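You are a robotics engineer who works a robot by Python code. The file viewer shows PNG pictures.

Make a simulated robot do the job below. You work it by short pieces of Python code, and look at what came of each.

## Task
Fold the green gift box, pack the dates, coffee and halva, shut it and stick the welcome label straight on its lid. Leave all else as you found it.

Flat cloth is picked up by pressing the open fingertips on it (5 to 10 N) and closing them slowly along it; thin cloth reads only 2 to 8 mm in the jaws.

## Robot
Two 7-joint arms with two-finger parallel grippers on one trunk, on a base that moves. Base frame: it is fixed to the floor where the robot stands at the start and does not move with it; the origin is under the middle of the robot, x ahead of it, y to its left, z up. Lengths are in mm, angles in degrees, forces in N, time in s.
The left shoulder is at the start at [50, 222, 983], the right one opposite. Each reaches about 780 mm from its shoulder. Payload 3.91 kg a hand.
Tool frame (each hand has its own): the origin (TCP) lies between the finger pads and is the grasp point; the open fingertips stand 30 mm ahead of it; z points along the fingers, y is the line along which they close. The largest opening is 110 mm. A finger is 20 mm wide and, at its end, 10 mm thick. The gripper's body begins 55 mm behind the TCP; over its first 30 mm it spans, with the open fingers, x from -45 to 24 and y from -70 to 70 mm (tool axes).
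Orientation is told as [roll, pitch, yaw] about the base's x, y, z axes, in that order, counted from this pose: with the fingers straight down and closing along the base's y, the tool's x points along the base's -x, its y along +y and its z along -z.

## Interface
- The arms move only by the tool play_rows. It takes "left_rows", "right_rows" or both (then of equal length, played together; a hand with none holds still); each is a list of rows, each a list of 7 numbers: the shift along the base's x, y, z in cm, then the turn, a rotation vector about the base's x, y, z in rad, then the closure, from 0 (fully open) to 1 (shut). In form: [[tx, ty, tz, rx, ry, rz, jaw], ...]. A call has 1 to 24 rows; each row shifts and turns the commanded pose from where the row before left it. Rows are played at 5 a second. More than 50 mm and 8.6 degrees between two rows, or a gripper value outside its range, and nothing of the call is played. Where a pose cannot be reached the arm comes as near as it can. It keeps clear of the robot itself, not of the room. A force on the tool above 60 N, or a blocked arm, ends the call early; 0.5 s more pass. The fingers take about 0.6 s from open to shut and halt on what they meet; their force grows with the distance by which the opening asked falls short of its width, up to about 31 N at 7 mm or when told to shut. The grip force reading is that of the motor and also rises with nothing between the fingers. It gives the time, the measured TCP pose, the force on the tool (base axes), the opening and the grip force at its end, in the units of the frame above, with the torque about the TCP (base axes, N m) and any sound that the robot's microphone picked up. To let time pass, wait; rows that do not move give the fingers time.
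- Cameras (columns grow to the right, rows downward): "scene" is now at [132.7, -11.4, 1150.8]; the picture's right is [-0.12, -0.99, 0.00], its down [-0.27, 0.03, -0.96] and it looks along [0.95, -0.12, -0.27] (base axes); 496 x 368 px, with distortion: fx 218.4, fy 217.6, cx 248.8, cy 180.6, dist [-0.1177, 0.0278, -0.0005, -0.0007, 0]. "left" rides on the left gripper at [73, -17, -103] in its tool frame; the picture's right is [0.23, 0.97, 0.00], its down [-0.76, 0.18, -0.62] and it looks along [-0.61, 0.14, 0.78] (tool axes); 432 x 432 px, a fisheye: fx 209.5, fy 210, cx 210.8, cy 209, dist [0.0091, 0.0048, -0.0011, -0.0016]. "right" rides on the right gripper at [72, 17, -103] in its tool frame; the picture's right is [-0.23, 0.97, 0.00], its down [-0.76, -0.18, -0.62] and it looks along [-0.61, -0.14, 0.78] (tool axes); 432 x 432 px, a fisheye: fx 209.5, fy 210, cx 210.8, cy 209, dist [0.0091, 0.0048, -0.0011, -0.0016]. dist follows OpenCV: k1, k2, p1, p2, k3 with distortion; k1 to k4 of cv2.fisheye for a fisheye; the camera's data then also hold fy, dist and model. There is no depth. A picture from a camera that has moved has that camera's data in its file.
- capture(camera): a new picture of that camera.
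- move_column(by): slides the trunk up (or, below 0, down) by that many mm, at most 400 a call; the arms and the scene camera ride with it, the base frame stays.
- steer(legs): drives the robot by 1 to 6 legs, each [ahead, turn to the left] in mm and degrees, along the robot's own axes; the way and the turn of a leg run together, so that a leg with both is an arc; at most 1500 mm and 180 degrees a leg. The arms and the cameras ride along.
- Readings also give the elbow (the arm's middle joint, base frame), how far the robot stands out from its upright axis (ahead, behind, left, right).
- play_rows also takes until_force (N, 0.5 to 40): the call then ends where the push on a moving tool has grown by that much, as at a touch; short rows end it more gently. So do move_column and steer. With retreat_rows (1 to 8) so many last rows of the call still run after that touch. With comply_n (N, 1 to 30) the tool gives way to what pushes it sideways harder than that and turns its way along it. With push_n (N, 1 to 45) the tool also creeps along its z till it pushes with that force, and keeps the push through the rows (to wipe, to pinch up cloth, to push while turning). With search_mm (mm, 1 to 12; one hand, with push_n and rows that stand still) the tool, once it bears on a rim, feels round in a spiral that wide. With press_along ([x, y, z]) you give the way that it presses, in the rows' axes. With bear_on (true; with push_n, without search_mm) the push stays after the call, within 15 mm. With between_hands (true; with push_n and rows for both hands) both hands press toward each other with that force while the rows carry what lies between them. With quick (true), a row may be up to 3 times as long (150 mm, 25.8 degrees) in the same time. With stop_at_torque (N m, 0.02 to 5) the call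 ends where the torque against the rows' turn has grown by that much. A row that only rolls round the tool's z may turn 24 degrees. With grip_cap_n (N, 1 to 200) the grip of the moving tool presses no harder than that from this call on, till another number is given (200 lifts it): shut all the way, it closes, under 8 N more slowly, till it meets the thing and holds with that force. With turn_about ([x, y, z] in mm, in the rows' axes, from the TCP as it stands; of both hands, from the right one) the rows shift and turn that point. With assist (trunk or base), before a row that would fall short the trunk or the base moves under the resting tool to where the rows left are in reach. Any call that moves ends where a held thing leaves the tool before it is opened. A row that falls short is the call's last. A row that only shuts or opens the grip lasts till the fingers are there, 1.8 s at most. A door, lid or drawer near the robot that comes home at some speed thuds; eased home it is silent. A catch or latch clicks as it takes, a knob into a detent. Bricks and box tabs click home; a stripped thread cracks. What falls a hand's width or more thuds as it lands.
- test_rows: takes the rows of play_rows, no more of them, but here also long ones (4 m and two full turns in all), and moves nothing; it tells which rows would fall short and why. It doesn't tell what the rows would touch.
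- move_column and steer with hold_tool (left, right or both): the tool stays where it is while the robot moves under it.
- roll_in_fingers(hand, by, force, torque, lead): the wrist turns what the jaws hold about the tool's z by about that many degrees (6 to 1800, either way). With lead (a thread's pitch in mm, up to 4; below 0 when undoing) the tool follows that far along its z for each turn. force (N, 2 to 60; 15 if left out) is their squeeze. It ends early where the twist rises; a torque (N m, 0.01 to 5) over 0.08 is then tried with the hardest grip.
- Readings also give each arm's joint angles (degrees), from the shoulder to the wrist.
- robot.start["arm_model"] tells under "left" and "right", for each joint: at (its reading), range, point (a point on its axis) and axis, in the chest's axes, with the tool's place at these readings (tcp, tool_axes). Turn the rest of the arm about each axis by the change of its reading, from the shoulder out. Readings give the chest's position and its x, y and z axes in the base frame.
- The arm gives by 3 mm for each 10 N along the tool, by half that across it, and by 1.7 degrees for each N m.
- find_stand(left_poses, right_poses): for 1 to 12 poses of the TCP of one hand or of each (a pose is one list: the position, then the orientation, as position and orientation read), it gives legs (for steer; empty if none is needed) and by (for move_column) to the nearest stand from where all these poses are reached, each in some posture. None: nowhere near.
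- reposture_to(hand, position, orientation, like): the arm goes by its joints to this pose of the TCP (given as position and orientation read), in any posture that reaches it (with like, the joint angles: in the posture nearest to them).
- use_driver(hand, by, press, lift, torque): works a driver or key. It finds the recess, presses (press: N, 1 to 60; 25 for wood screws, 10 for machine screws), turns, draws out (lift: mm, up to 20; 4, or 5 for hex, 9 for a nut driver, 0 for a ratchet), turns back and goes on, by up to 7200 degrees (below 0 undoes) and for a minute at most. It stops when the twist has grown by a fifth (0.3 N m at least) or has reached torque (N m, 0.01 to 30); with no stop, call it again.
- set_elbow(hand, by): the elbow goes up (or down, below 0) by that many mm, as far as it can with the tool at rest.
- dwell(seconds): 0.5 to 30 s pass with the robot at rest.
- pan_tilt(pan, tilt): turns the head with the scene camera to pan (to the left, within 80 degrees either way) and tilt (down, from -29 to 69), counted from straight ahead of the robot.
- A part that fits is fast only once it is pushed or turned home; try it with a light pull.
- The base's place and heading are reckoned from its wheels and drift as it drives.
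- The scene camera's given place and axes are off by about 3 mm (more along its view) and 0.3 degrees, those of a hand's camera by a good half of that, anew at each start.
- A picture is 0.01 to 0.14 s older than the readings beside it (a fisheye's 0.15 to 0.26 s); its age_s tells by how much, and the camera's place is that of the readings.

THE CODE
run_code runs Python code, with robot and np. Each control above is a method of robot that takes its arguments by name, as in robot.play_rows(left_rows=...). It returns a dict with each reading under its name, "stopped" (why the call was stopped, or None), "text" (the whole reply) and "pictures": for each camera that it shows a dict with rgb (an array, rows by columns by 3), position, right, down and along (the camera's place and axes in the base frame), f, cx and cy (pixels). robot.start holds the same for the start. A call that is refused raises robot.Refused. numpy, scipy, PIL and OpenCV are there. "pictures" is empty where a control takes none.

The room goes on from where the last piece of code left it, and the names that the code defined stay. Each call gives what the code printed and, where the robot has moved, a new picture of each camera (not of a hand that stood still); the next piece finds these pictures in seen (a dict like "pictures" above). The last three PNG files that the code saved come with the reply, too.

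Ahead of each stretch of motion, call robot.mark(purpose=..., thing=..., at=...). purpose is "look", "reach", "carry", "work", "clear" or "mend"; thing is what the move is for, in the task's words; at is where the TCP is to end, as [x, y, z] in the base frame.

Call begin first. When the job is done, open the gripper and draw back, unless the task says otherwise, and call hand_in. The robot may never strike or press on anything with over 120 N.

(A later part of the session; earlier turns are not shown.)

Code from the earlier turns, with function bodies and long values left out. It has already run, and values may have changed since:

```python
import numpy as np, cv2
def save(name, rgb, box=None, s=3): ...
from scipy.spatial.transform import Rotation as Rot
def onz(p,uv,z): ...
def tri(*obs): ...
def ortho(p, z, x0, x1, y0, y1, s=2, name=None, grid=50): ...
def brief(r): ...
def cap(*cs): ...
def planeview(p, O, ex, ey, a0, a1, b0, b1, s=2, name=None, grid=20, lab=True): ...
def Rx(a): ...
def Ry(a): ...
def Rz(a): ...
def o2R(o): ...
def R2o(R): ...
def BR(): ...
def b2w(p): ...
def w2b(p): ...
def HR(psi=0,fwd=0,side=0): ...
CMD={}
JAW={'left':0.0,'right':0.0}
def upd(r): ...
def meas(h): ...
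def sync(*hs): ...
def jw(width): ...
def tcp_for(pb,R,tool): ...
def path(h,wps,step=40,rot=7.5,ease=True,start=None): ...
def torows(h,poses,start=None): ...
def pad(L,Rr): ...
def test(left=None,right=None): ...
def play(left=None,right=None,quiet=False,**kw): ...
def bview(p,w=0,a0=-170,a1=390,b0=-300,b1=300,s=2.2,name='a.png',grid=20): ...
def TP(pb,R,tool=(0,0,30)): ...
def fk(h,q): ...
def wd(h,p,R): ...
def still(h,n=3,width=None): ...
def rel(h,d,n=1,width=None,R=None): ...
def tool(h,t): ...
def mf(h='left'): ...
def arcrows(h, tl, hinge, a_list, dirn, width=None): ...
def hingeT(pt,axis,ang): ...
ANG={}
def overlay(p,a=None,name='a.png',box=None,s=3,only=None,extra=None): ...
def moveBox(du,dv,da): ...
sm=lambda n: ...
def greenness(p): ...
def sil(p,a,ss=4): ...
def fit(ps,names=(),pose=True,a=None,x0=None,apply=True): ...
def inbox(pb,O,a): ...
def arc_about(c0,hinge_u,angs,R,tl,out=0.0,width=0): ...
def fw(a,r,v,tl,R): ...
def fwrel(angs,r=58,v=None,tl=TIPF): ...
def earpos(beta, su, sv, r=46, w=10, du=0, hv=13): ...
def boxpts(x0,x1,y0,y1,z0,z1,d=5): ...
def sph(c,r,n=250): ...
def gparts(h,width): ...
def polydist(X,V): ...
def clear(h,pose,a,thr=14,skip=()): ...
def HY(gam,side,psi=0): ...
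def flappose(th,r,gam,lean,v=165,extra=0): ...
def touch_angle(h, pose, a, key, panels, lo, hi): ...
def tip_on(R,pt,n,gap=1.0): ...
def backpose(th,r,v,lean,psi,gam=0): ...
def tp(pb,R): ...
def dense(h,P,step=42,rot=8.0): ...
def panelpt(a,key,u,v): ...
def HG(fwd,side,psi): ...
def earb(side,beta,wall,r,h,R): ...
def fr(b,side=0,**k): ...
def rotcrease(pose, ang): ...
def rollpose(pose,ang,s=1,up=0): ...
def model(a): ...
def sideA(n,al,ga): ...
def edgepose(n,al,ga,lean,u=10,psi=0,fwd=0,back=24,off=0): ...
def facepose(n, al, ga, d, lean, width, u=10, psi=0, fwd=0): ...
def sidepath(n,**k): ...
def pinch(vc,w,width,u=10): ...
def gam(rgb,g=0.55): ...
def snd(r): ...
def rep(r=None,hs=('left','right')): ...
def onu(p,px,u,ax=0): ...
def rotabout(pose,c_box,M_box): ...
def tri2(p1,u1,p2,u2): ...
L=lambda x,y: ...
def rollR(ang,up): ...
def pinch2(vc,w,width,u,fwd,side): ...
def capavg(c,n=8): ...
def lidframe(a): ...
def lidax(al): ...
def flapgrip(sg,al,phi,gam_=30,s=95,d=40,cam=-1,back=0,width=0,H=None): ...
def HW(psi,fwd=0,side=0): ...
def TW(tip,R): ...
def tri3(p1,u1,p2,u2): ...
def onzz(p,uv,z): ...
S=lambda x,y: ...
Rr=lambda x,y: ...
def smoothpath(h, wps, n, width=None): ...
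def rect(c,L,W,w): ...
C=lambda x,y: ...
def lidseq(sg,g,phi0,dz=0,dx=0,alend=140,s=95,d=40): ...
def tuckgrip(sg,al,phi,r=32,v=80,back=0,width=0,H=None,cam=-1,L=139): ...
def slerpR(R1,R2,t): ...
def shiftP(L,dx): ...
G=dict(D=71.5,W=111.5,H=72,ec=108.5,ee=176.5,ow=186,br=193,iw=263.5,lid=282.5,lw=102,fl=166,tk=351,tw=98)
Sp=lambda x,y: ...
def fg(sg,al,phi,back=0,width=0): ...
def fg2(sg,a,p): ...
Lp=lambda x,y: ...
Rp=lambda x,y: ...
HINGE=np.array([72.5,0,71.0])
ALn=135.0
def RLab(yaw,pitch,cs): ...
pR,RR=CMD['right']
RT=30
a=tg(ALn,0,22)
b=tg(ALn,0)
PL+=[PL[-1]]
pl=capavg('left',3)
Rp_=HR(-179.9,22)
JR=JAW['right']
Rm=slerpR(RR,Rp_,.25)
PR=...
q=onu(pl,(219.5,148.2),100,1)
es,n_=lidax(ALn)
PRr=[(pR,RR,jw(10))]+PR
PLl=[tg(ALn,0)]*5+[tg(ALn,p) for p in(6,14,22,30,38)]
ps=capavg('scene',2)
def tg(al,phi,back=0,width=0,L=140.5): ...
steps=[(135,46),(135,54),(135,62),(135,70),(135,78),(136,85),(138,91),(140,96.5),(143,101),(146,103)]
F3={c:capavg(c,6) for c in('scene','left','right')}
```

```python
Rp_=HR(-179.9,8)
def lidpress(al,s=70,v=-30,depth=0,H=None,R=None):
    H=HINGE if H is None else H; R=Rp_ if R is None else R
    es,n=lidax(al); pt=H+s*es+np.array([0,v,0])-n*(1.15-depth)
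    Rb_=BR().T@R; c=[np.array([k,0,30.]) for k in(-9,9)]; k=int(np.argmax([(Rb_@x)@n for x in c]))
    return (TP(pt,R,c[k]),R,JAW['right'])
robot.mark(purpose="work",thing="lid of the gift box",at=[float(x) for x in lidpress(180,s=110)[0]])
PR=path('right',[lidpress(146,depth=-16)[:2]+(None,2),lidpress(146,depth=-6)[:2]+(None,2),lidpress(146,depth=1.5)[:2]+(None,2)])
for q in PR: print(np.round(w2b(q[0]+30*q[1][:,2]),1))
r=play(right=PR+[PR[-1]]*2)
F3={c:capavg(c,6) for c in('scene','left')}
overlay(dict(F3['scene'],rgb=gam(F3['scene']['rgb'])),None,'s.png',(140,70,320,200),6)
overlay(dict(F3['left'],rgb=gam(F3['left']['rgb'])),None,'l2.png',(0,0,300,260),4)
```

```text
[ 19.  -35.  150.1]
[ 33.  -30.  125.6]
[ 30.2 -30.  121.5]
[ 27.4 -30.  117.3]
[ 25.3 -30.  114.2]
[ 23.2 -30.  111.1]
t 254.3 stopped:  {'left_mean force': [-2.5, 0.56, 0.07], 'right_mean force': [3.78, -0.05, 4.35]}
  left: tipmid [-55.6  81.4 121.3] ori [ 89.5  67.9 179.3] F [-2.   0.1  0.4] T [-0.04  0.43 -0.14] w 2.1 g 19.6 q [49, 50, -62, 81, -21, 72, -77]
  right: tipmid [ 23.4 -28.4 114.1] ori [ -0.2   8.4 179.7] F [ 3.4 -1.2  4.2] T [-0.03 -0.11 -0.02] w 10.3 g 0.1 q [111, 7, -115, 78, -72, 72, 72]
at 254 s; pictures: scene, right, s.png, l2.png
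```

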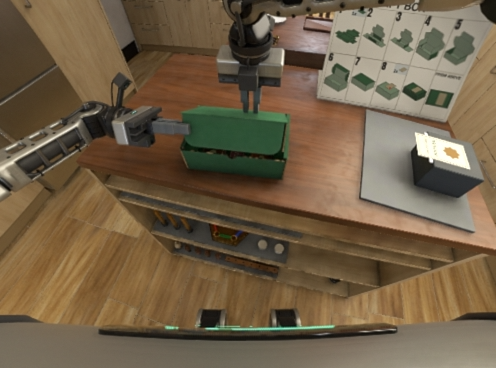

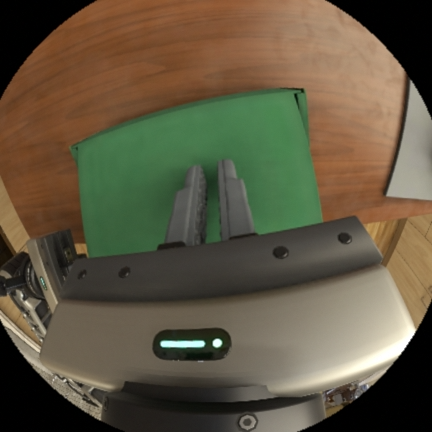

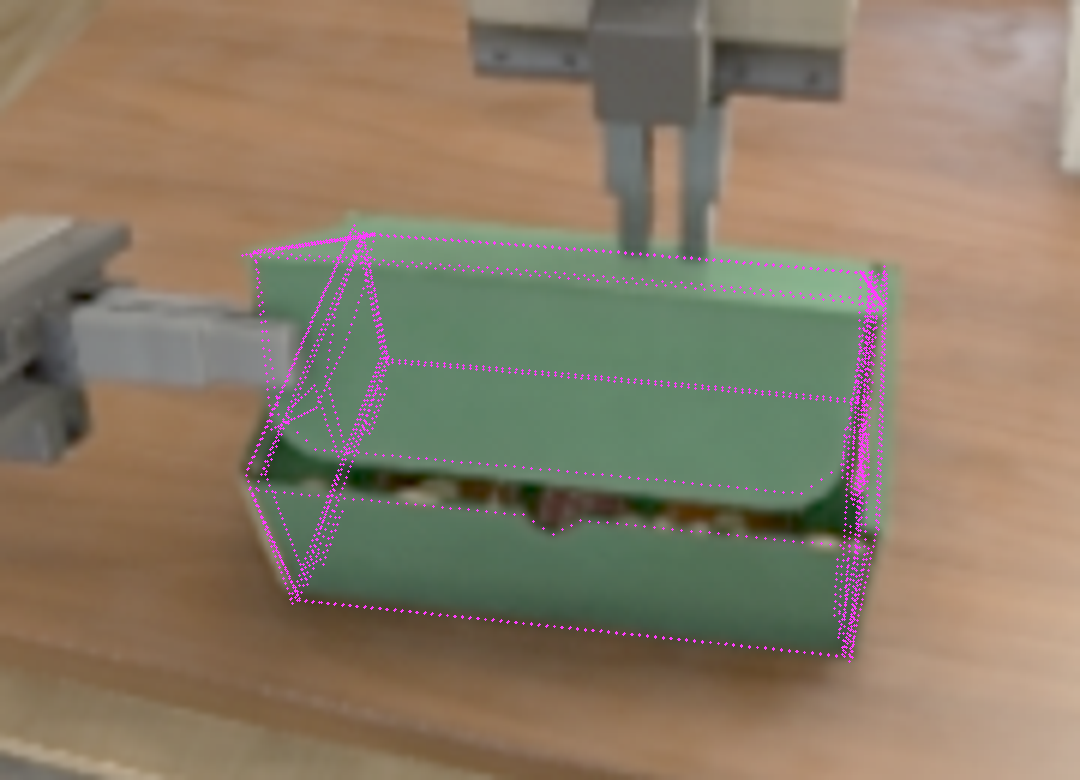

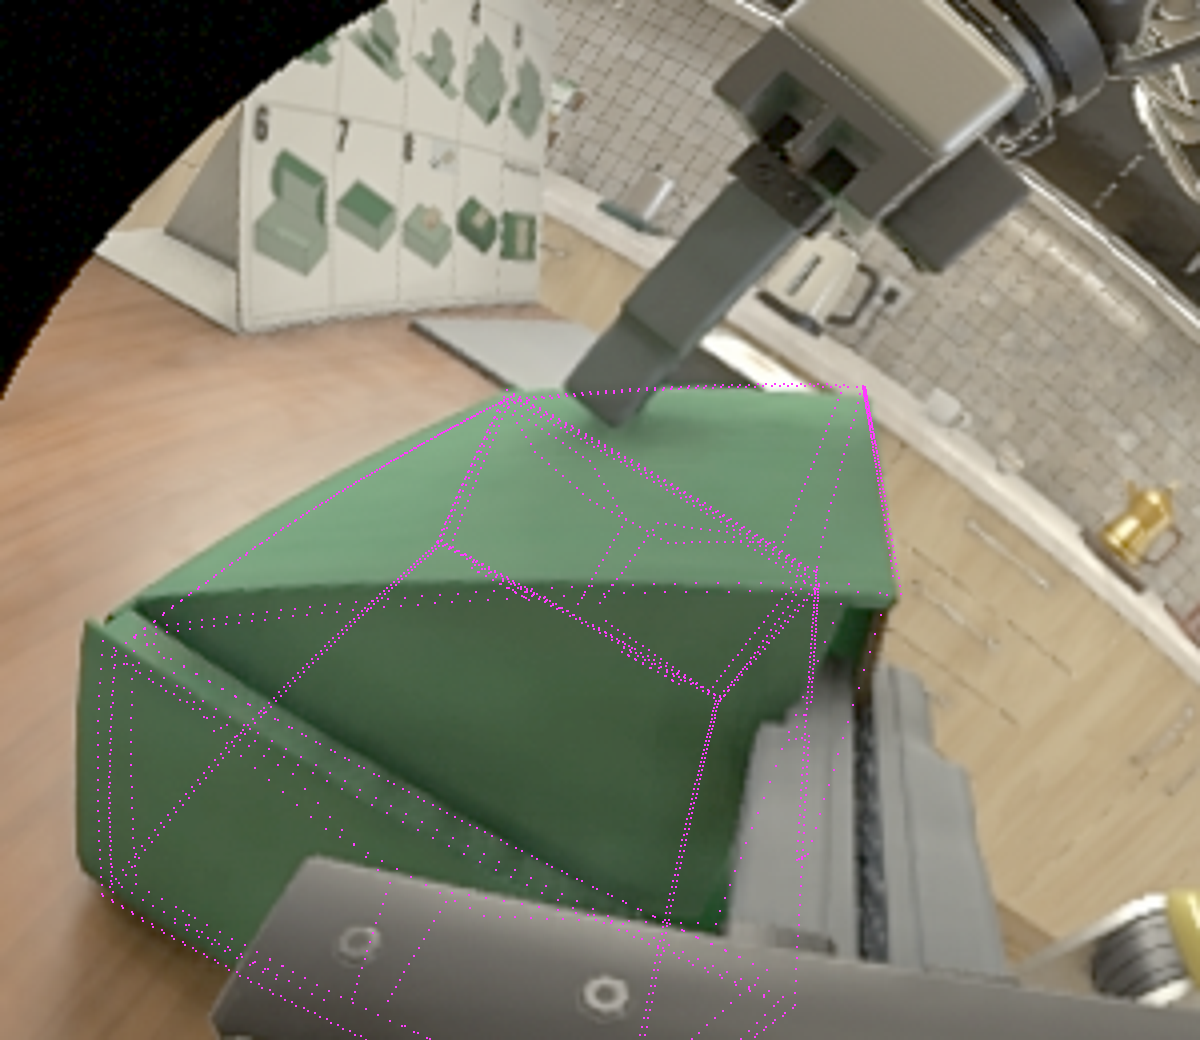

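```python
ps=capavg('scene',16)
save('s.png',gam(ps['rgb']),(175,130,300,185),10)
im=np.asarray(ps['rgb'],float)
o=w2b(ps['position']); print(o)
P_,R_=meas('left'); tipb=tool('left',(0,0,30)); Rb_=BR().T@R_; print(np.round(Rb_,3))
for x in(200,210,220,225,250,260,270):
    print(x,[tuple(im[y,x].astype(int)) for y in range(146,163)])
```

```text
[-369.02387231  -73.52369404  409.4       ]
[[ 0.376 -0.927 -0.005]
 [-0.005  0.003 -1.   ]
 [ 0.927  0.376 -0.003]]
200 [(np.int64(48), np.int64(74), np.int64(53)), (np.int64(24), np.int64(44), np.int64(28)), (np.int64(3), np.int64(17), np.int64(5)), (np.int64(2), np.int64(11), np.int64(2)), (np.int64(3), np.int64(12), np.int64(2)), (np.int64(11), np.int64(22), np.int64(9)), (np.int64(34), np.int64(51), np.int64(35)), (np.int64(41), np.int64(64), np.int64(45)), (np.int64(38), np.int64(64), np.int64(43)), (np.int64(38), np.int64(63), np.int64(42)), (np.int64(37), np.int64(63), np.int64(42)), (np.int64(36), np.int64(62), np.int64(42)), (np.int64(36), np.int64(61), np.int64(41)), (np.int64(36), np.int64(61), np.int64(41)), (np.int64(36), np.int64(60), np.int64(40)), (np.int64(35), np.int64(59), np.int64(39)), (np.int64(33), np.int64(58), np.int64(38))]
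210 [(np.int64(49), np.int64(78), np.int64(54)), (np.int64(50), np.int64(74), np.int64(53)), (np.int64(24), np.int64(37), np.int64(22)), (np.int64(9), np.int64(12), np.int64(0)), (np.int64(26), np.int64(23), np.int64(9)), (np.int64(47), np.int64(41), np.int64(23)), (np.int64(76), np.int64(71), np.int64(50)), (np.int64(82), np.int64(84), np.int64(61)), (np.int64(51), np.int64(64), np.int64(42)), (np.int64(39), np.int64(61), np.int64(40)), (np.int64(37), np.int64(63), np.int64(42)), (np.int64(37), np.int64(62), np.int64(42)), (np.int64(36), np.int64(62), np.int64(41)), (np.int64(36), np.int64(61), np.int64(40)), (np.int64(35), np.int64(60), np.int64(40)), (np.int64(34), np.int64(59), np.int64(39)), (np.int64(35), np.int64(58), np.int64(39))]
220 [(np.int64(46), np.int64(77), np.int64(52)), (np.int64(49), np.int64(78), np.int64(54)), (np.int64(53), np.int64(75), np.int64(54)), (np.int64(28), np.int64(37), np.int64(21)), (np.int64(15), np.int64(12), np.int64(1)), (np.int64(20), np.int64(10), np.int64(1)), (np.int64(19), np.int64(10), np.int64(0)), (np.int64(22), np.int64(20), np.int64(8)), (np.int64(37), np.int64(45), np.int64(29)), (np.int64(43), np.int64(61), np.int64(42)), (np.int64(39), np.int64(62), np.int64(42)), (np.int64(36), np.int64(61), np.int64(40)), (np.int64(35), np.int64(60), np.int64(39)), (np.int64(34), np.int64(58), np.int64(38)), (np.int64(33), np.int64(57), np.int64(37)), (np.int64(32), np.int64(57), np.int64(37)), (np.int64(32), np.int64(56), np.int64(36))]
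225 [(np.int64(46), np.int64(78), np.int64(52)), (np.int64(48), np.int64(79), np.int64(53)), (np.int64(51), np.int64(79), np.int64(55)), (np.int64(51), np.int64(71), np.int64(51)), (np.int64(25), np.int64(34), np.int64(19)), (np.int64(22), np.int64(21), np.int64(11)), (np.int64(22), np.int64(18), np.int64(10)), (np.int64(21), np.int64(19), np.int64(9)), (np.int64(28), np.int64(31), np.int64(19)), (np.int64(39), np.int64(51), np.int64(35)), (np.int64(42), np.int64(61), np.int64(42)), (np.int64(39), np.int64(62), np.int64(42)), (np.int64(36), np.int64(61), np.int64(41)), (np.int64(35), np.int64(59), np.int64(39)), (np.int64(33), np.int64(58), np.int64(38)), (np.int64(34), np.int64(58), np.int64(38)), (np.int64(33), np.int64(57), np.int64(38))]
250 [(np.int64(46), np.int64(80), np.int64(53)), (np.int64(47), np.int64(80), np.int64(53)), (np.int64(47), np.int64(79), np.int64(53)), (np.int64(48), np.int64(80), np.int64(54)), (np.int64(51), np.int64(81), np.int64(56)), (np.int64(54), np.int64(81), np.int64(58)), (np.int64(45), np.int64(65), np.int64(44)), (np.int64(18), np.int64(27), np.int64(11)), (np.int64(13), np.int64(13), np.int64(0)), (np.int64(23), np.int64(18), np.int64(4)), (np.int64(51), np.int64(45), np.int64(28)), (np.int64(72), np.int64(72), np.int64(53)), (np.int64(57), np.int64(68), np.int64(46)), (np.int64(40), np.int64(60), np.int64(39)), (np.int64(36), np.int64(60), np.int64(38)), (np.int64(34), np.int64(60), np.int64(38)), (np.int64(33), np.int64(59), np.int64(37))]
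260 [(np.int64(47), np.int64(82), np.int64(54)), (np.int64(47), np.int64(82), np.int64(54)), (np.int64(48), np.int64(81), np.int64(54)), (np.int64(48), np.int64(81), np.int64(54)), (np.int64(48), np.int64(80), np.int64(54)), (np.int64(50), np.int64(81), np.int64(55)), (np.int64(54), np.int64(80), np.int64(56)), (np.int64(49), np.int64(64), np.int64(44)), (np.int64(26), np.int64(28), np.int64(11)), (np.int64(31), np.int64(26), np.int64(10)), (np.int64(45), np.int64(40), np.int64(23)), (np.int64(38), np.int64(37), np.int64(20)), (np.int64(26), np.int64(31), np.int64(14)), (np.int64(35), np.int64(48), np.int64(30)), (np.int64(38), np.int64(58), np.int64(38)), (np.int64(35), np.int64(58), np.int64(37)), (np.int64(34), np.int64(57), np.int64(36))]
270 [(np.int64(46), np.int64(81), np.int64(53)), (np.int64(47), np.int64(81), np.int64(53)), (np.int64(47), np.int64(80), np.int64(54)), (np.int64(47), np.int64(80), np.int64(53)), (np.int64(47), np.int64(80), np.int64(54)), (np.int64(48), np.int64(81), np.int64(54)), (np.int64(49), np.int64(81), np.int64(55)), (np.int64(51), np.int64(78), np.int64(54)), (np.int64(37), np.int64(56), np.int64(37)), (np.int64(13), np.int64(20), np.int64(8)), (np.int64(8), np.int64(8), np.int64(0)), (np.int64(10), np.int64(7), np.int64(0)), (np.int64(14), np.int64(14), np.int64(5)), (np.int64(31), np.int64(37), np.int64(26)), (np.int64(42), np.int64(57), np.int64(42)), (np.int64(40), np.int64(62), np.int64(43)), (np.int64(36), np.int64(60), np.int64(40))]
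at 254 s; pictures: s.png
```

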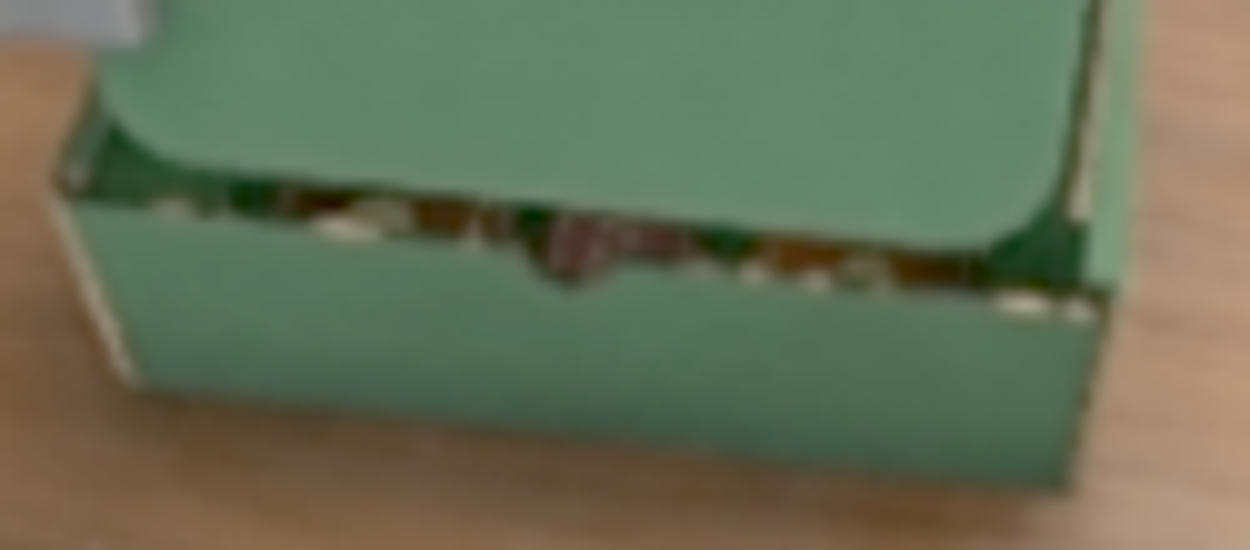

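```python
def gap(ps):
    im=np.asarray(ps['rgb'],float); out=[]
    for x in(203,220,226,250,262):
        g=im[135:175,x,1]-im[135:175,x,0]   # greenness
        k=np.where(g<14)[0]
        out.append((135+k[0],135+k[-1]) if len(k) else None)
    return out
print(gap(ps))
d=BR()@np.array([1.,0,0]); dz=np.array([0,0,1.])
pL,RL=CMD['left']; pR,RR=CMD['right']
PL=[(pL+d*k,RL,1.0) for k in(1,4,7,7)]; PR=[(pR+d*(k*1.4)-dz*z,RR,JAW['right']) for k,z in((1,3),(4,4),(7,4),(7,4))]
r=play(left=PL,right=PR)
ps=capavg('scene',10); print(gap(ps)); pl=capavg('left',4)
save('s.png',gam(ps['rgb']),(175,100,300,185),9)
overlay(dict(pl,rgb=gam(pl['rgb'])),None,'l2.png',(0,60,300,260),4)
```

```text
[(np.int64(148), np.int64(174)), (np.int64(149), np.int64(174)), (np.int64(150), np.int64(174)), (np.int64(153), np.int64(174)), (np.int64(154), np.int64(159))]
t 255.4 stopped:  
  left: tipmid [-48.1  80.3 120.9] ori [ 88.5  67.9 178. ] F [-1.3  0.9 -1. ] T [ 0.24  0.45 -0.21] w 2.2 g 20.0 q [50, 49, -63, 79, -22, 72, -77]
  right: tipmid [ 33.  -29.  110.3] ori [ -0.3   8.  179.8] F [-0.1  0.7  6.3] T [-0.01  0.04 -0.04] w 10.4 g 0.2 q [110, 7, -115, 75, -72, 72, 70]
[(np.int64(146), np.int64(174)), (np.int64(147), np.int64(174)), (np.int64(148), np.int64(174)), (np.int64(151), np.int64(174)), (np.int64(152), np.int64(174))]
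at 255 s; pictures: scene, right, left, s.png, l2.png
```

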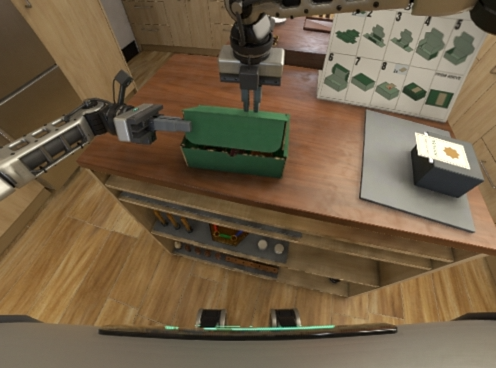

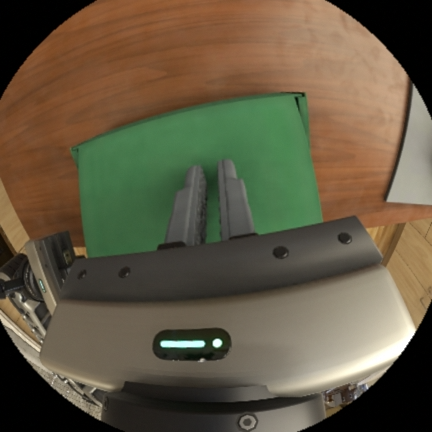

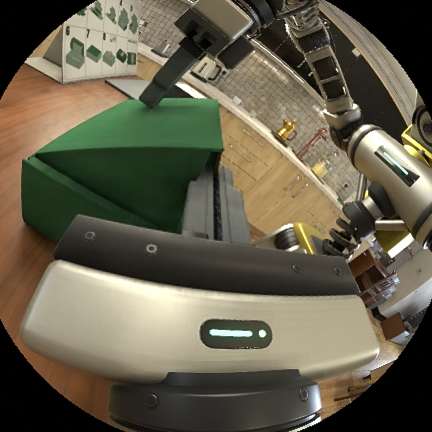

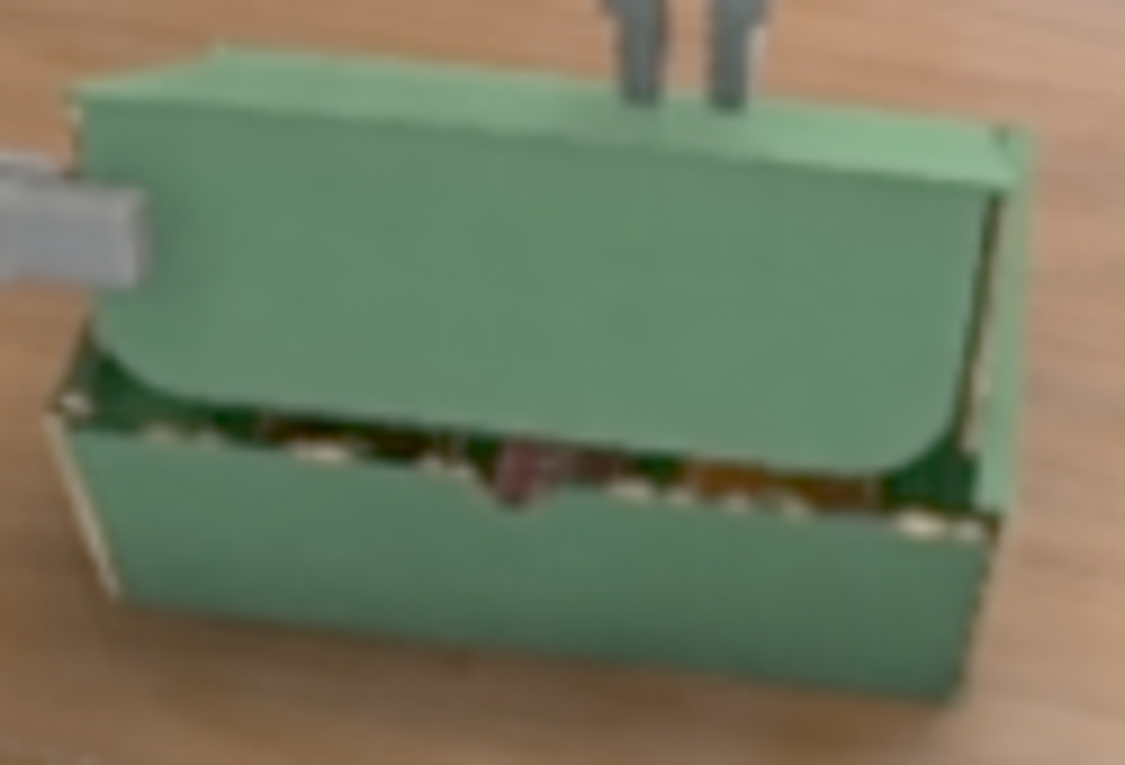

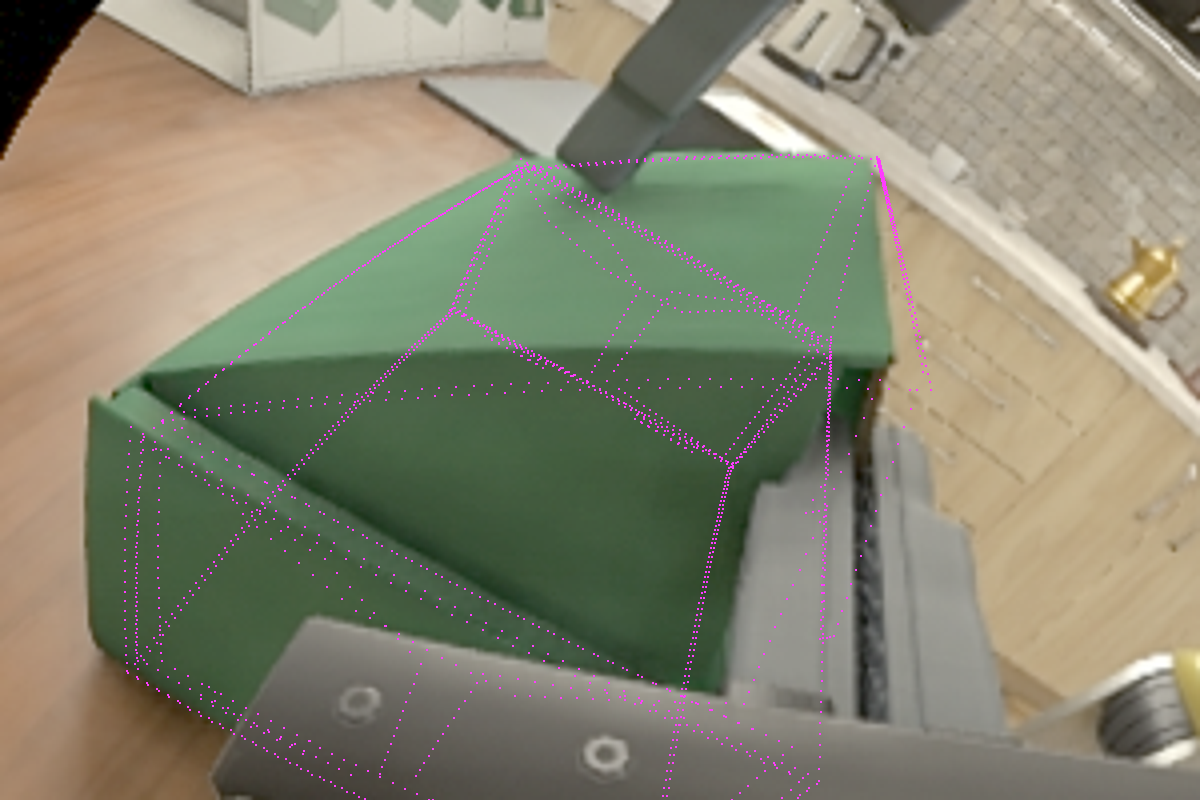

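```python
Hc=np.array([79.5,0,73.0])
def rotH(pose,ang,H,rot=True):
    M=BR()@Ry(-ang)@BR().T; c=b2w(H); return (c+M@(pose[0]-c),M@pose[1] if rot else pose[1],pose[2])
L0=CMD['left']+(JAW['left'],); R0p=CMD['right']+(JAW['right'],)
cpt=b2w([24,-29,108])
def rightfollow(ang):
    q=rotH((cpt,R0p[1],0),ang,Hc,False)[0]; return (R0p[0]+q-cpt,R0p[1],R0p[2])
angs=[2,4,6,8,10,12,13]
print([np.round(w2b(rotH(L0,a,Hc)[0]),1).tolist() for a in(0,13)],np.round(w2b(rightfollow(13)[0])-w2b(R0p[0]),1))
r=play(left=[rotH(L0,a,Hc) for a in angs],right=[rightfollow(a) for a in angs],until_force=8)
ps=capavg('scene',8); pl=capavg('left',4)
save('s.png',gam(ps['rgb']),(160,95,310,190),8)
save('l2.png',gam(pl['rgb']),(0,60,300,260),4)
```

```text
[[-47.7, 110.0, 121.6], [-55.4, 110.0, 91.7]] [ -6.5  -0.  -13.4]
t 257.2 stopped: stopped in row 6 (left hand): the force on the tool changed by as much as was asked; the commanded pose now li 
  left: tipmid [-52.1  81.2 106. ] ori [  92.3   76.3 -178.2] F [-1.3 -0.1  0.3] T [-0.07  0.27  0.  ] w 3.8 g 17.2 q [48, 48, -62, 78, -21, 73, -88]
  right: tipmid [ 31.1 -29.9 103.6] ori [ -0.4   8.4 179.8] F [ 0.5 -0.5  0.6] T [ 0.04  0.03 -0.02] w 10.4 g 0.0 q [110, 7, -115, 76, -73, 71, 71]
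at 257 s; pictures: scene, right, left, s.png, l2.png
```

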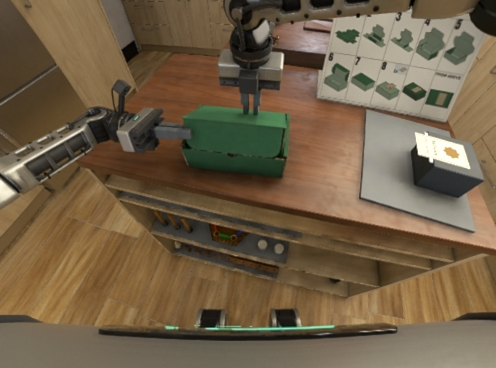

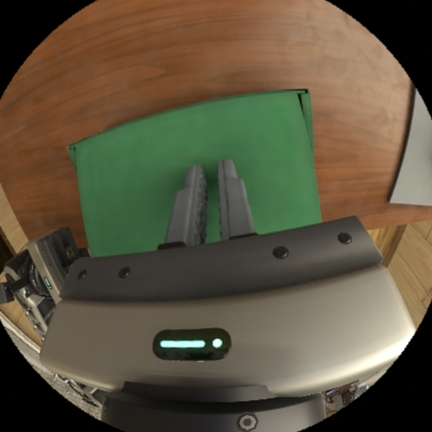

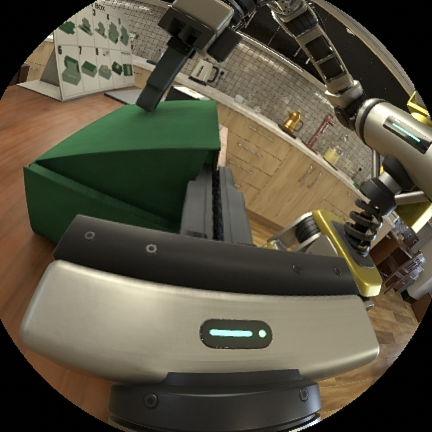

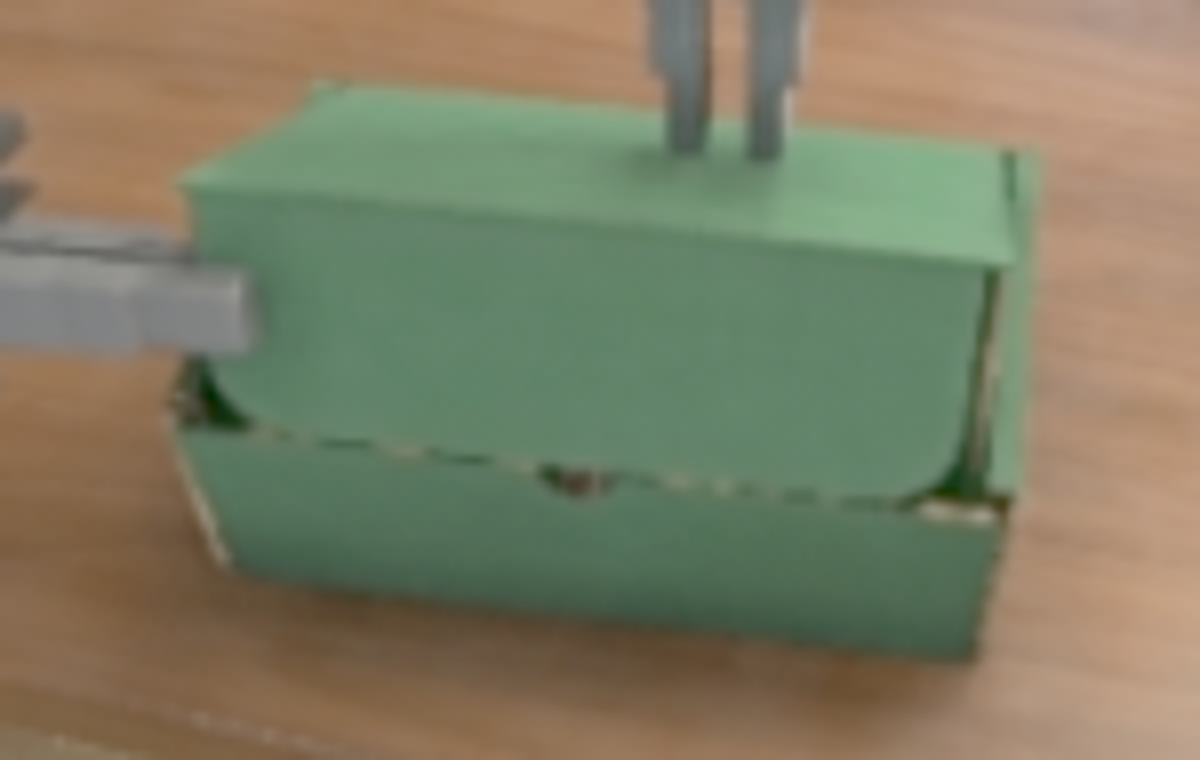

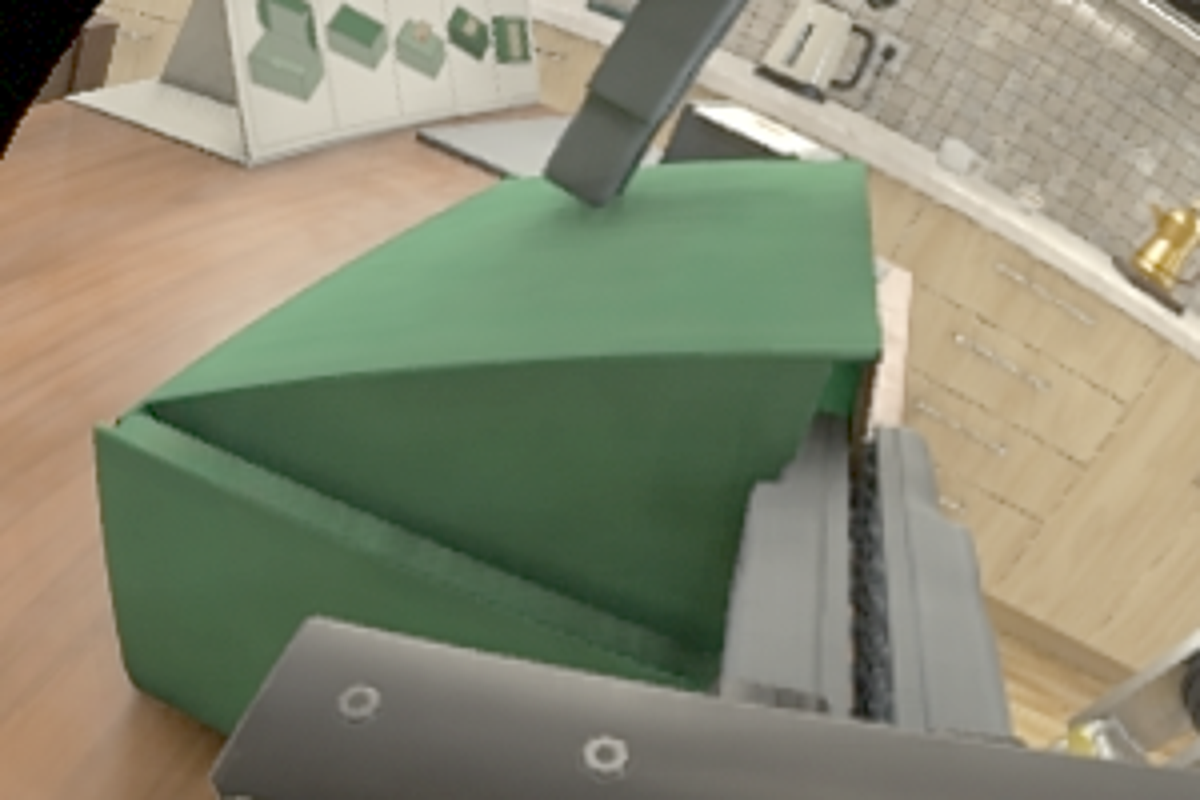

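```python
F4={c:capavg(c,8) for c in('scene','left','right')}
print(CMD['left'][0]-meas('left')[0])
b=fit([F4['scene'],F4['left'],F4['right']],['lid','back','front'],pose=True,a={**ANG,'lid':63,'tuck':100},x0=[6,-2,0,0,0,0])
overlay(dict(F4['scene'],rgb=gam(F4['scene']['rgb'])),None,'s.png',(160,95,310,190),7)
overlay(dict(F4['left'],rgb=gam(F4['left']['rgb'])),None,'l.png',(0,60,300,260),4)
overlay(dict(F4['right'],rgb=gam(F4['right']['rgb'])),None,'r.png',(50,70,350,270),4)
rep()
```

```text
[0. 0. 0.]
fit [10.56 -2.81 -0.75] {'lid': np.float64(60.3), 'back': np.float64(90.9), 'front': np.float64(88.0)} BOX [706.6 203.2 883. ] 5.4
  left: tipmid [-63.7  83.2 106. ] ori [  92.3   76.3 -177.5] F [-1.3 -0.1  0.3] T [-0.08  0.27  0.  ] w 3.8 g 17.2 q [48, 48, -62, 78, -21, 73, -88]
  right: tipmid [ 20.9 -26.8 103.6] ori [  -0.4    8.4 -179.5] F [ 0.5 -0.4  0.6] T [ 0.04  0.03 -0.02] w 10.4 g 0.0 q [110, 7, -115, 76, -73, 71, 71]
at 257 s; pictures: s.png, l.png, r.png
```

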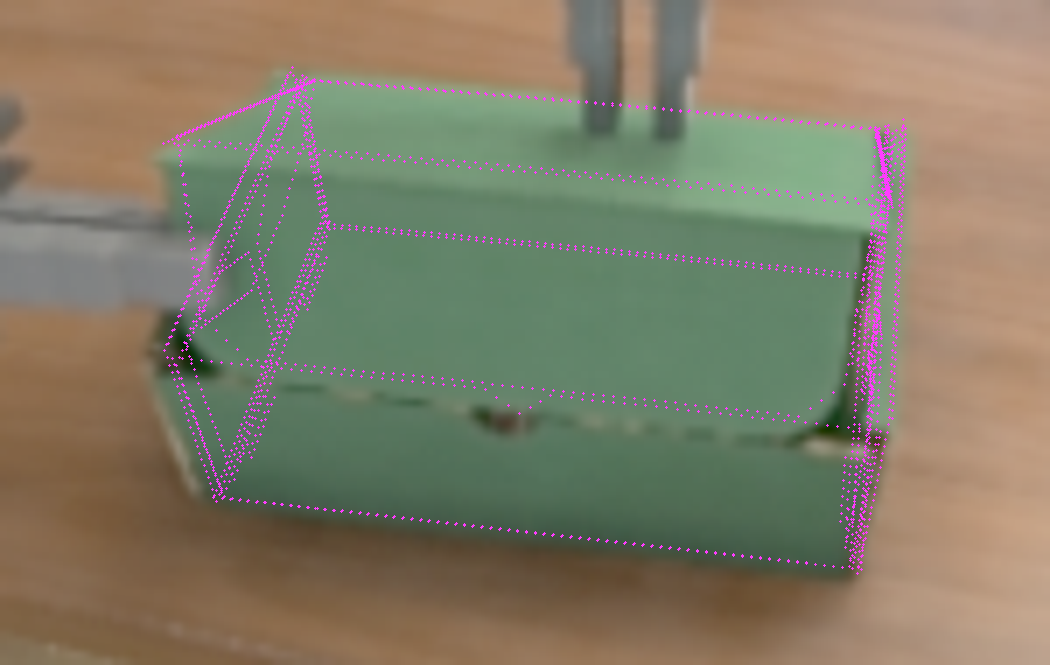

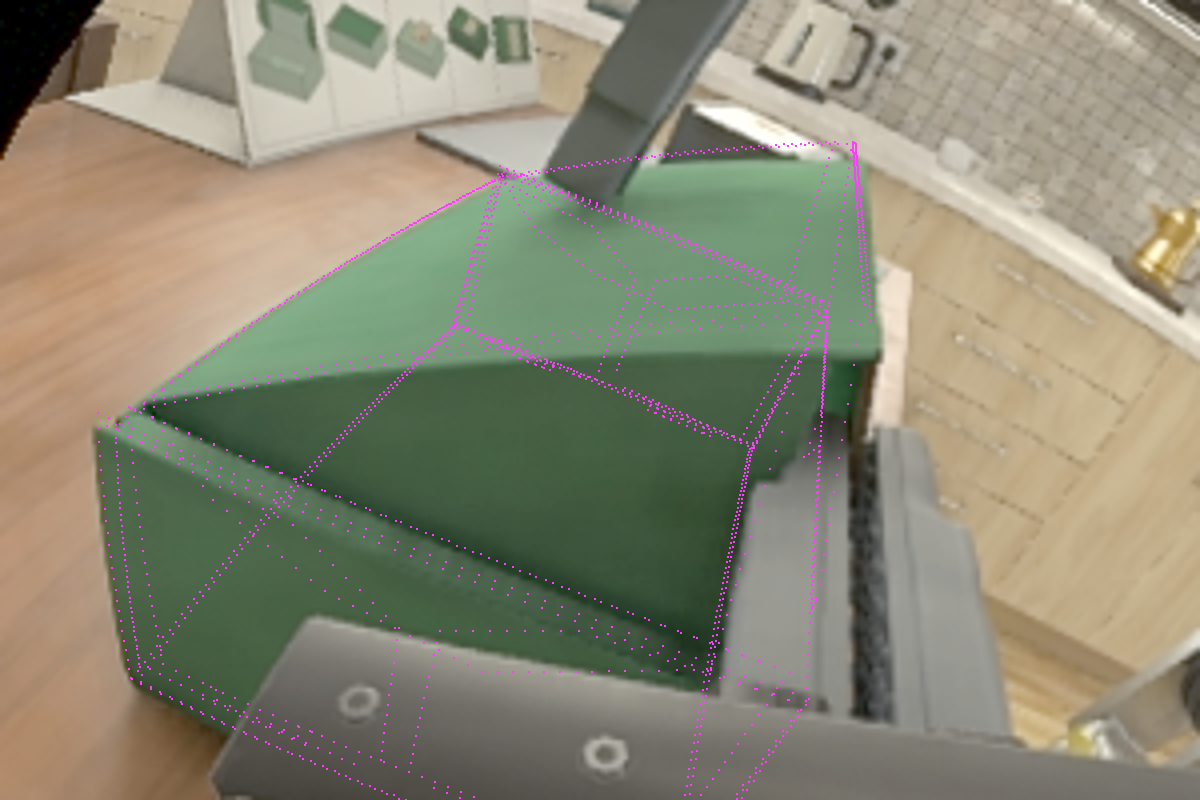

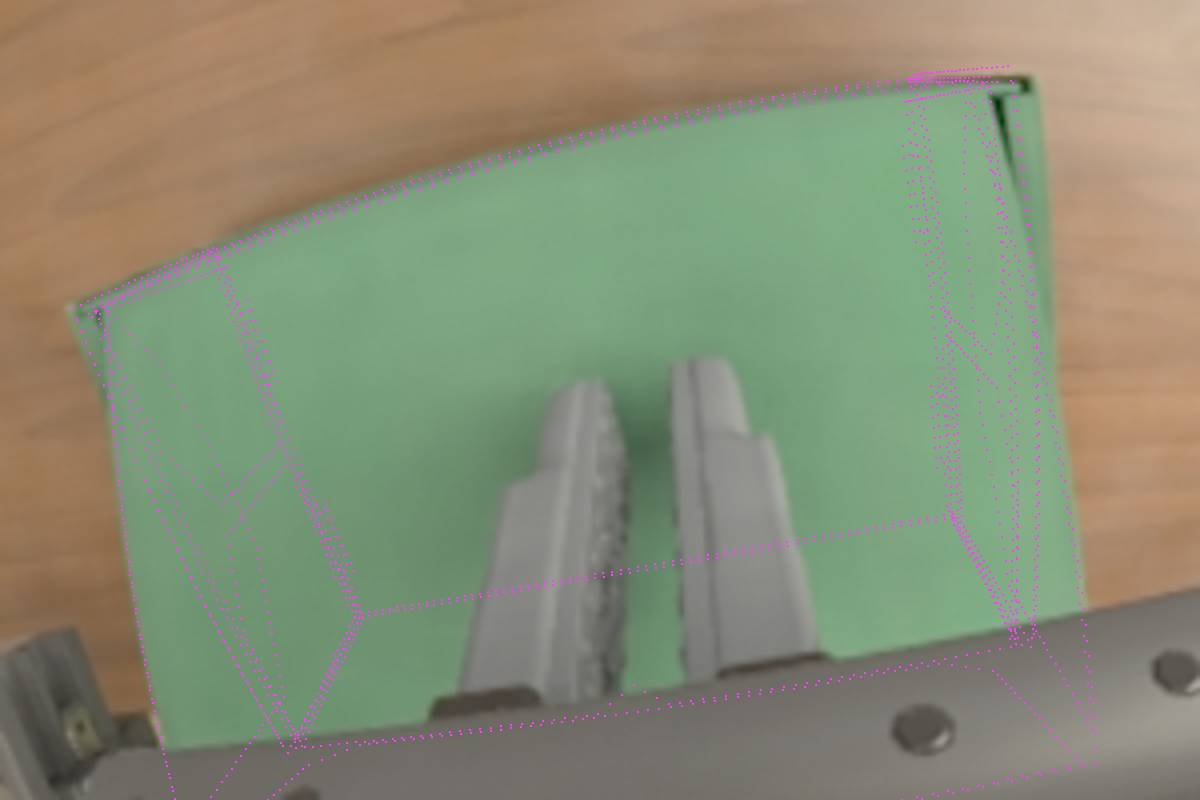

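```python
_model1=model
def model(a):
    M,T=_model1(a)
    if a.get('pitch',0):
        H=hingeT([-71.5,0,-2.3],[0,-1,0],a['pitch'])
        M={k:v@H[:3,:3].T+H[:3,3] for k,v in M.items()}; T={k:H@v for k,v in T.items()}
    return M,T
print(np.round(model({**ANG,'pitch':5})[0]['base'],1))
G['lid']=284; G['tk']=353.5
b=fit([F4['scene'],F4['left'],F4['right']],['lid','back','front','pitch'],pose=True,a={**ANG,'lid':61,'tuck':97,'back':91,'front':85,'pitch':2},x0=[-3,0,0,0,0,0,0])
overlay(dict(F4['scene'],rgb=gam(F4['scene']['rgb'])),None,'s.png',(160,95,310,190),7)
overlay(dict(F4['left'],rgb=gam(F4['left']['rgb'])),None,'l.png',(0,60,300,260),4)
M,T=model(ANG); print({k:np.round(M[k],1).tolist() for k in('lid','tuck','front')}); rep()
for k,(a_,b_) in {'hinge L':((150,405),(103,310)),'wall back L':((95,428),(66,308))}.items():
    q,e=tri3(F4['left'],((a_[0]+.5)/4-.5,60+(a_[1]+.5)/4-.5),F4['right'],(50+(b_[0]+.5)/4-.5,70+(b_[1]+.5)/4-.5)); print(k,np.round(w2b(q),1),round(e,1))
```

```text
[[ -71.7 -111.5   -0. ]
 [ -71.7  111.5   -0. ]
 [  70.8  111.5   12.5]
 [  70.8 -111.5   12.5]]
fit [ 0.46 -0.83 -0.67] {'lid': np.float64(61.4), 'back': np.float64(90.4), 'front': np.float64(85.2), 'pitch': np.float64(0.8)} BOX [707.2 202.4 883. ] 4.73
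{'lid': [[69.5, -102.0, 72.0], [69.5, 102.0, 72.0], [-55.1, 102.0, 136.8], [-55.1, -102.0, 136.8]], 'tuck': [[-53.7, -98.0, 137.3], [-53.7, 98.0, 137.3], [-73.8, 96.0, 83.5], [-78.0, 84.0, 72.2], [-78.0, -84.0, 72.2], [-73.8, -96.0, 83.5]], 'front': [[-70.5, -108.5, -0.9], [-70.5, 108.5, -0.9], [-77.5, 108.5, 70.8], [-77.5, 10.0, 70.8], [-76.5, 0.0, 60.8], [-77.5, -10.0, 70.8], [-77.5, -108.5, 70.8]]}
  left: tipmid [-65.2  83.2 106. ] ori [  92.3   76.3 -176.8] F [-1.3 -0.1  0.3] T [-0.08  0.27  0.  ] w 3.8 g 17.2 q [48, 48, -62, 78, -21, 73, -88]
  right: tipmid [ 20.7 -25.7 103.6] ori [  -0.4    8.4 -178.8] F [ 0.5 -0.4  0.6] T [ 0.04  0.03 -0.02] w 10.4 g 0.0 q [110, 7, -115, 76, -73, 71, 71]
hinge L [ 67.1 103.4  72.8] 2.5
wall back L [ 71.4 115.2  72.6] 2.3
at 257 s; pictures: s.png, l.png
```

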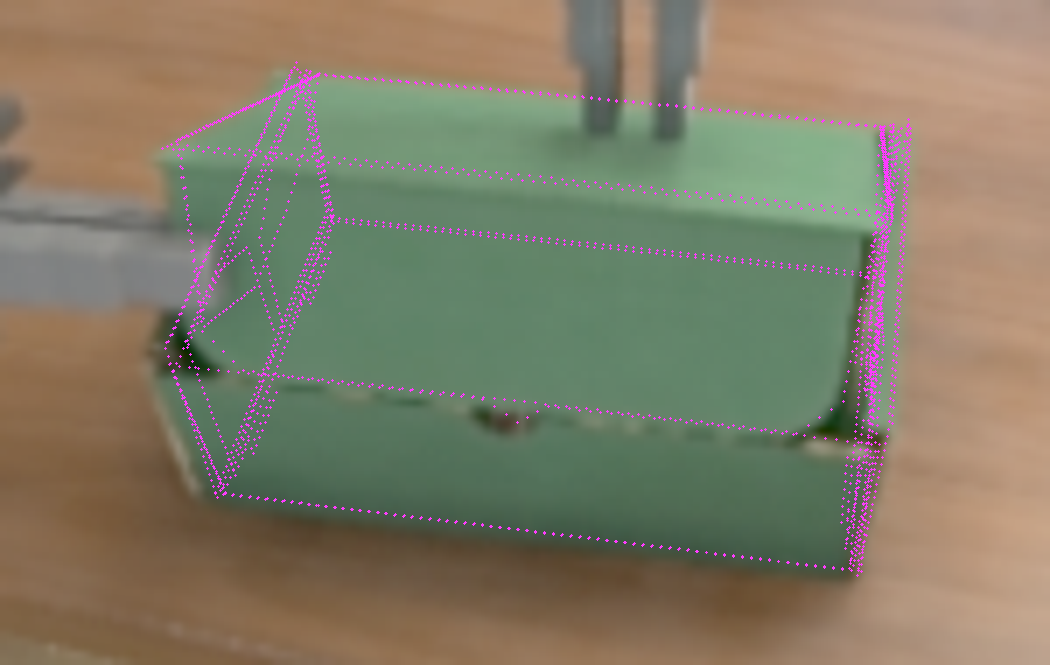

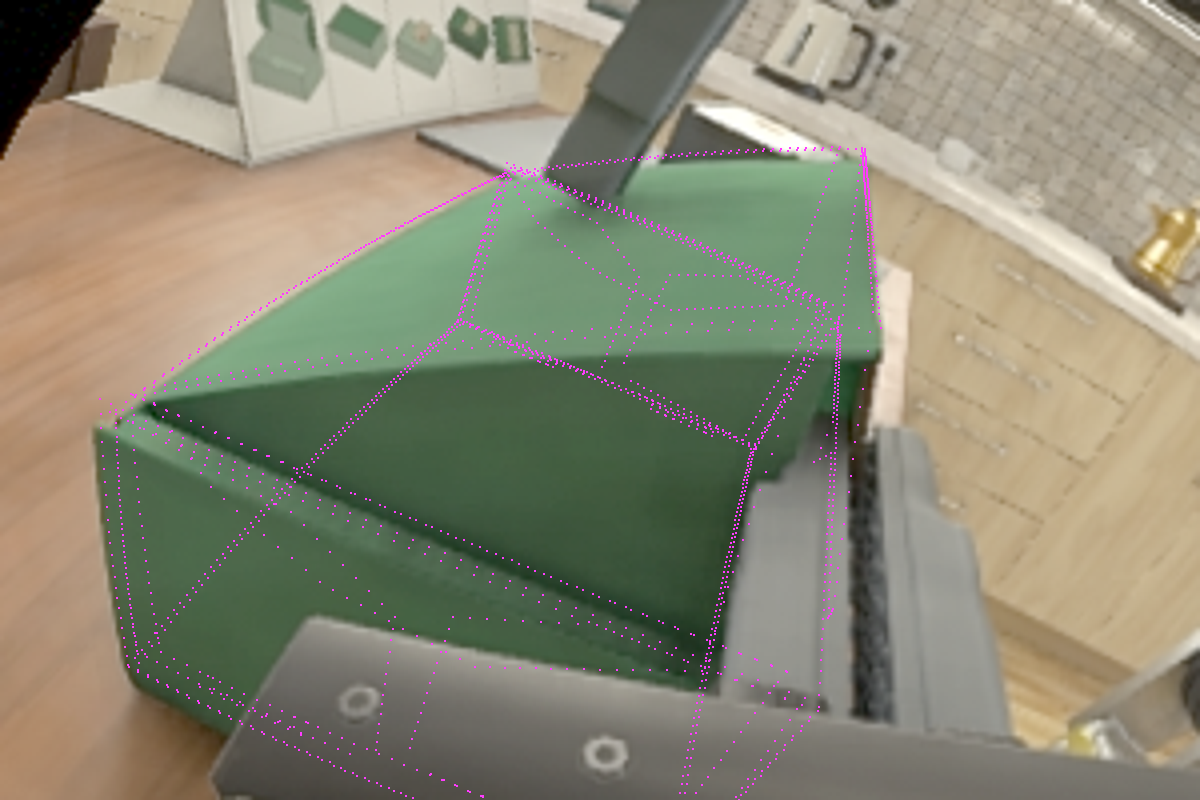

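```python
robot.mark(purpose="mend",thing="tuck flap of the gift box",at=[float(x) for x in CMD['left'][0]+BR()@np.array([9,0,7])])
Rq=HR(-179.9,12); Rqb=BR().T@Rq
def corner(u,w,v=-15): return (TP([u,v,w],Rq,(-9,0,30)),Rq,JAW['right'])
print(np.round(Rqb@np.array([-9,0,0]),1))
PR=[corner(28,108,-22),corner(52,92),corner(60,81),corner(60,75),corner(60,70),corner(60,70)]
r=play(right=PR)
Hc=np.array([68.5,0,72.0]); L0=CMD['left']+(1.0,)
# square the left hand again (it gave way by 2 degrees at the stop)
Lq=tuckgrip(1,153.6,102.5); L0=(L0[0],Lq[1],1.0); print(np.degrees(Rot.from_matrix(Lq[1]@CMD['left'][1].T).as_rotvec())@BR())
d=BR()@np.array([1.,0,0])
def LP(ang,k): q=rotH(L0,ang,Hc); return (q[0]+d*k,q[1],1.0)
r=play(left=[LP(-1.5,0),LP(-3,0),LP(-3,3),LP(-3,6),LP(-3,9),LP(-3,9)],right=[corner(60+k,70) for k in(0,0,3,6,9,9)],grip_cap_n=200)
ps=capavg('scene',8); pl=capavg('left',4)
save('s.png',gam(ps['rgb']),(160,95,310,190),8)
save('l2.png',gam(pl['rgb']),(0,60,300,260),4)
```

```text
[-8.8 -0.  -1.9]
t 258.4 stopped:  
  left: tipmid [-64.7  82.1 105.6] ori [  92.1   76.  -176.9] F [ 3.7 -0.   0. ] T [-0.08  0.43 -0.07] w 3.7 g 17.3 q [48, 48, -62, 78, -21, 73, -88]
  right: tipmid [ 68.5 -13.9  79.7] ori [   0.    11.9 -179.5] F [-1.2 -1.3 15.8] T [-0.05  0.08  0.02] w 10.5 g 0.2 q [104, 2, -117, 63, -76, 69, 66]
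[ 0.54285836  0.21505882 -0.93602993]
t 259.8 stopped:  
  left: tipmid [-56.3  84.8 113. ] ori [  90.1   72.7 -179.9] F [-1.6  2.2  0.6] T [-0.18  0.52 -0.12] w 2.1 g 31.4 q [51, 47, -63, 75, -21, 75, -83]
  right: tipmid [ 76.6 -14.7  78.1] ori [ 1.000e-01  1.180e+01 -1.794e+02] F [-0.5 -0.1  8.9] T [ 0.01  0.04 -0.01] w 10.1 g 0.0 q [103, 1, -116, 60, -76, 70, 64]
at 260 s; pictures: scene, right, left, s.png, l2.png
```

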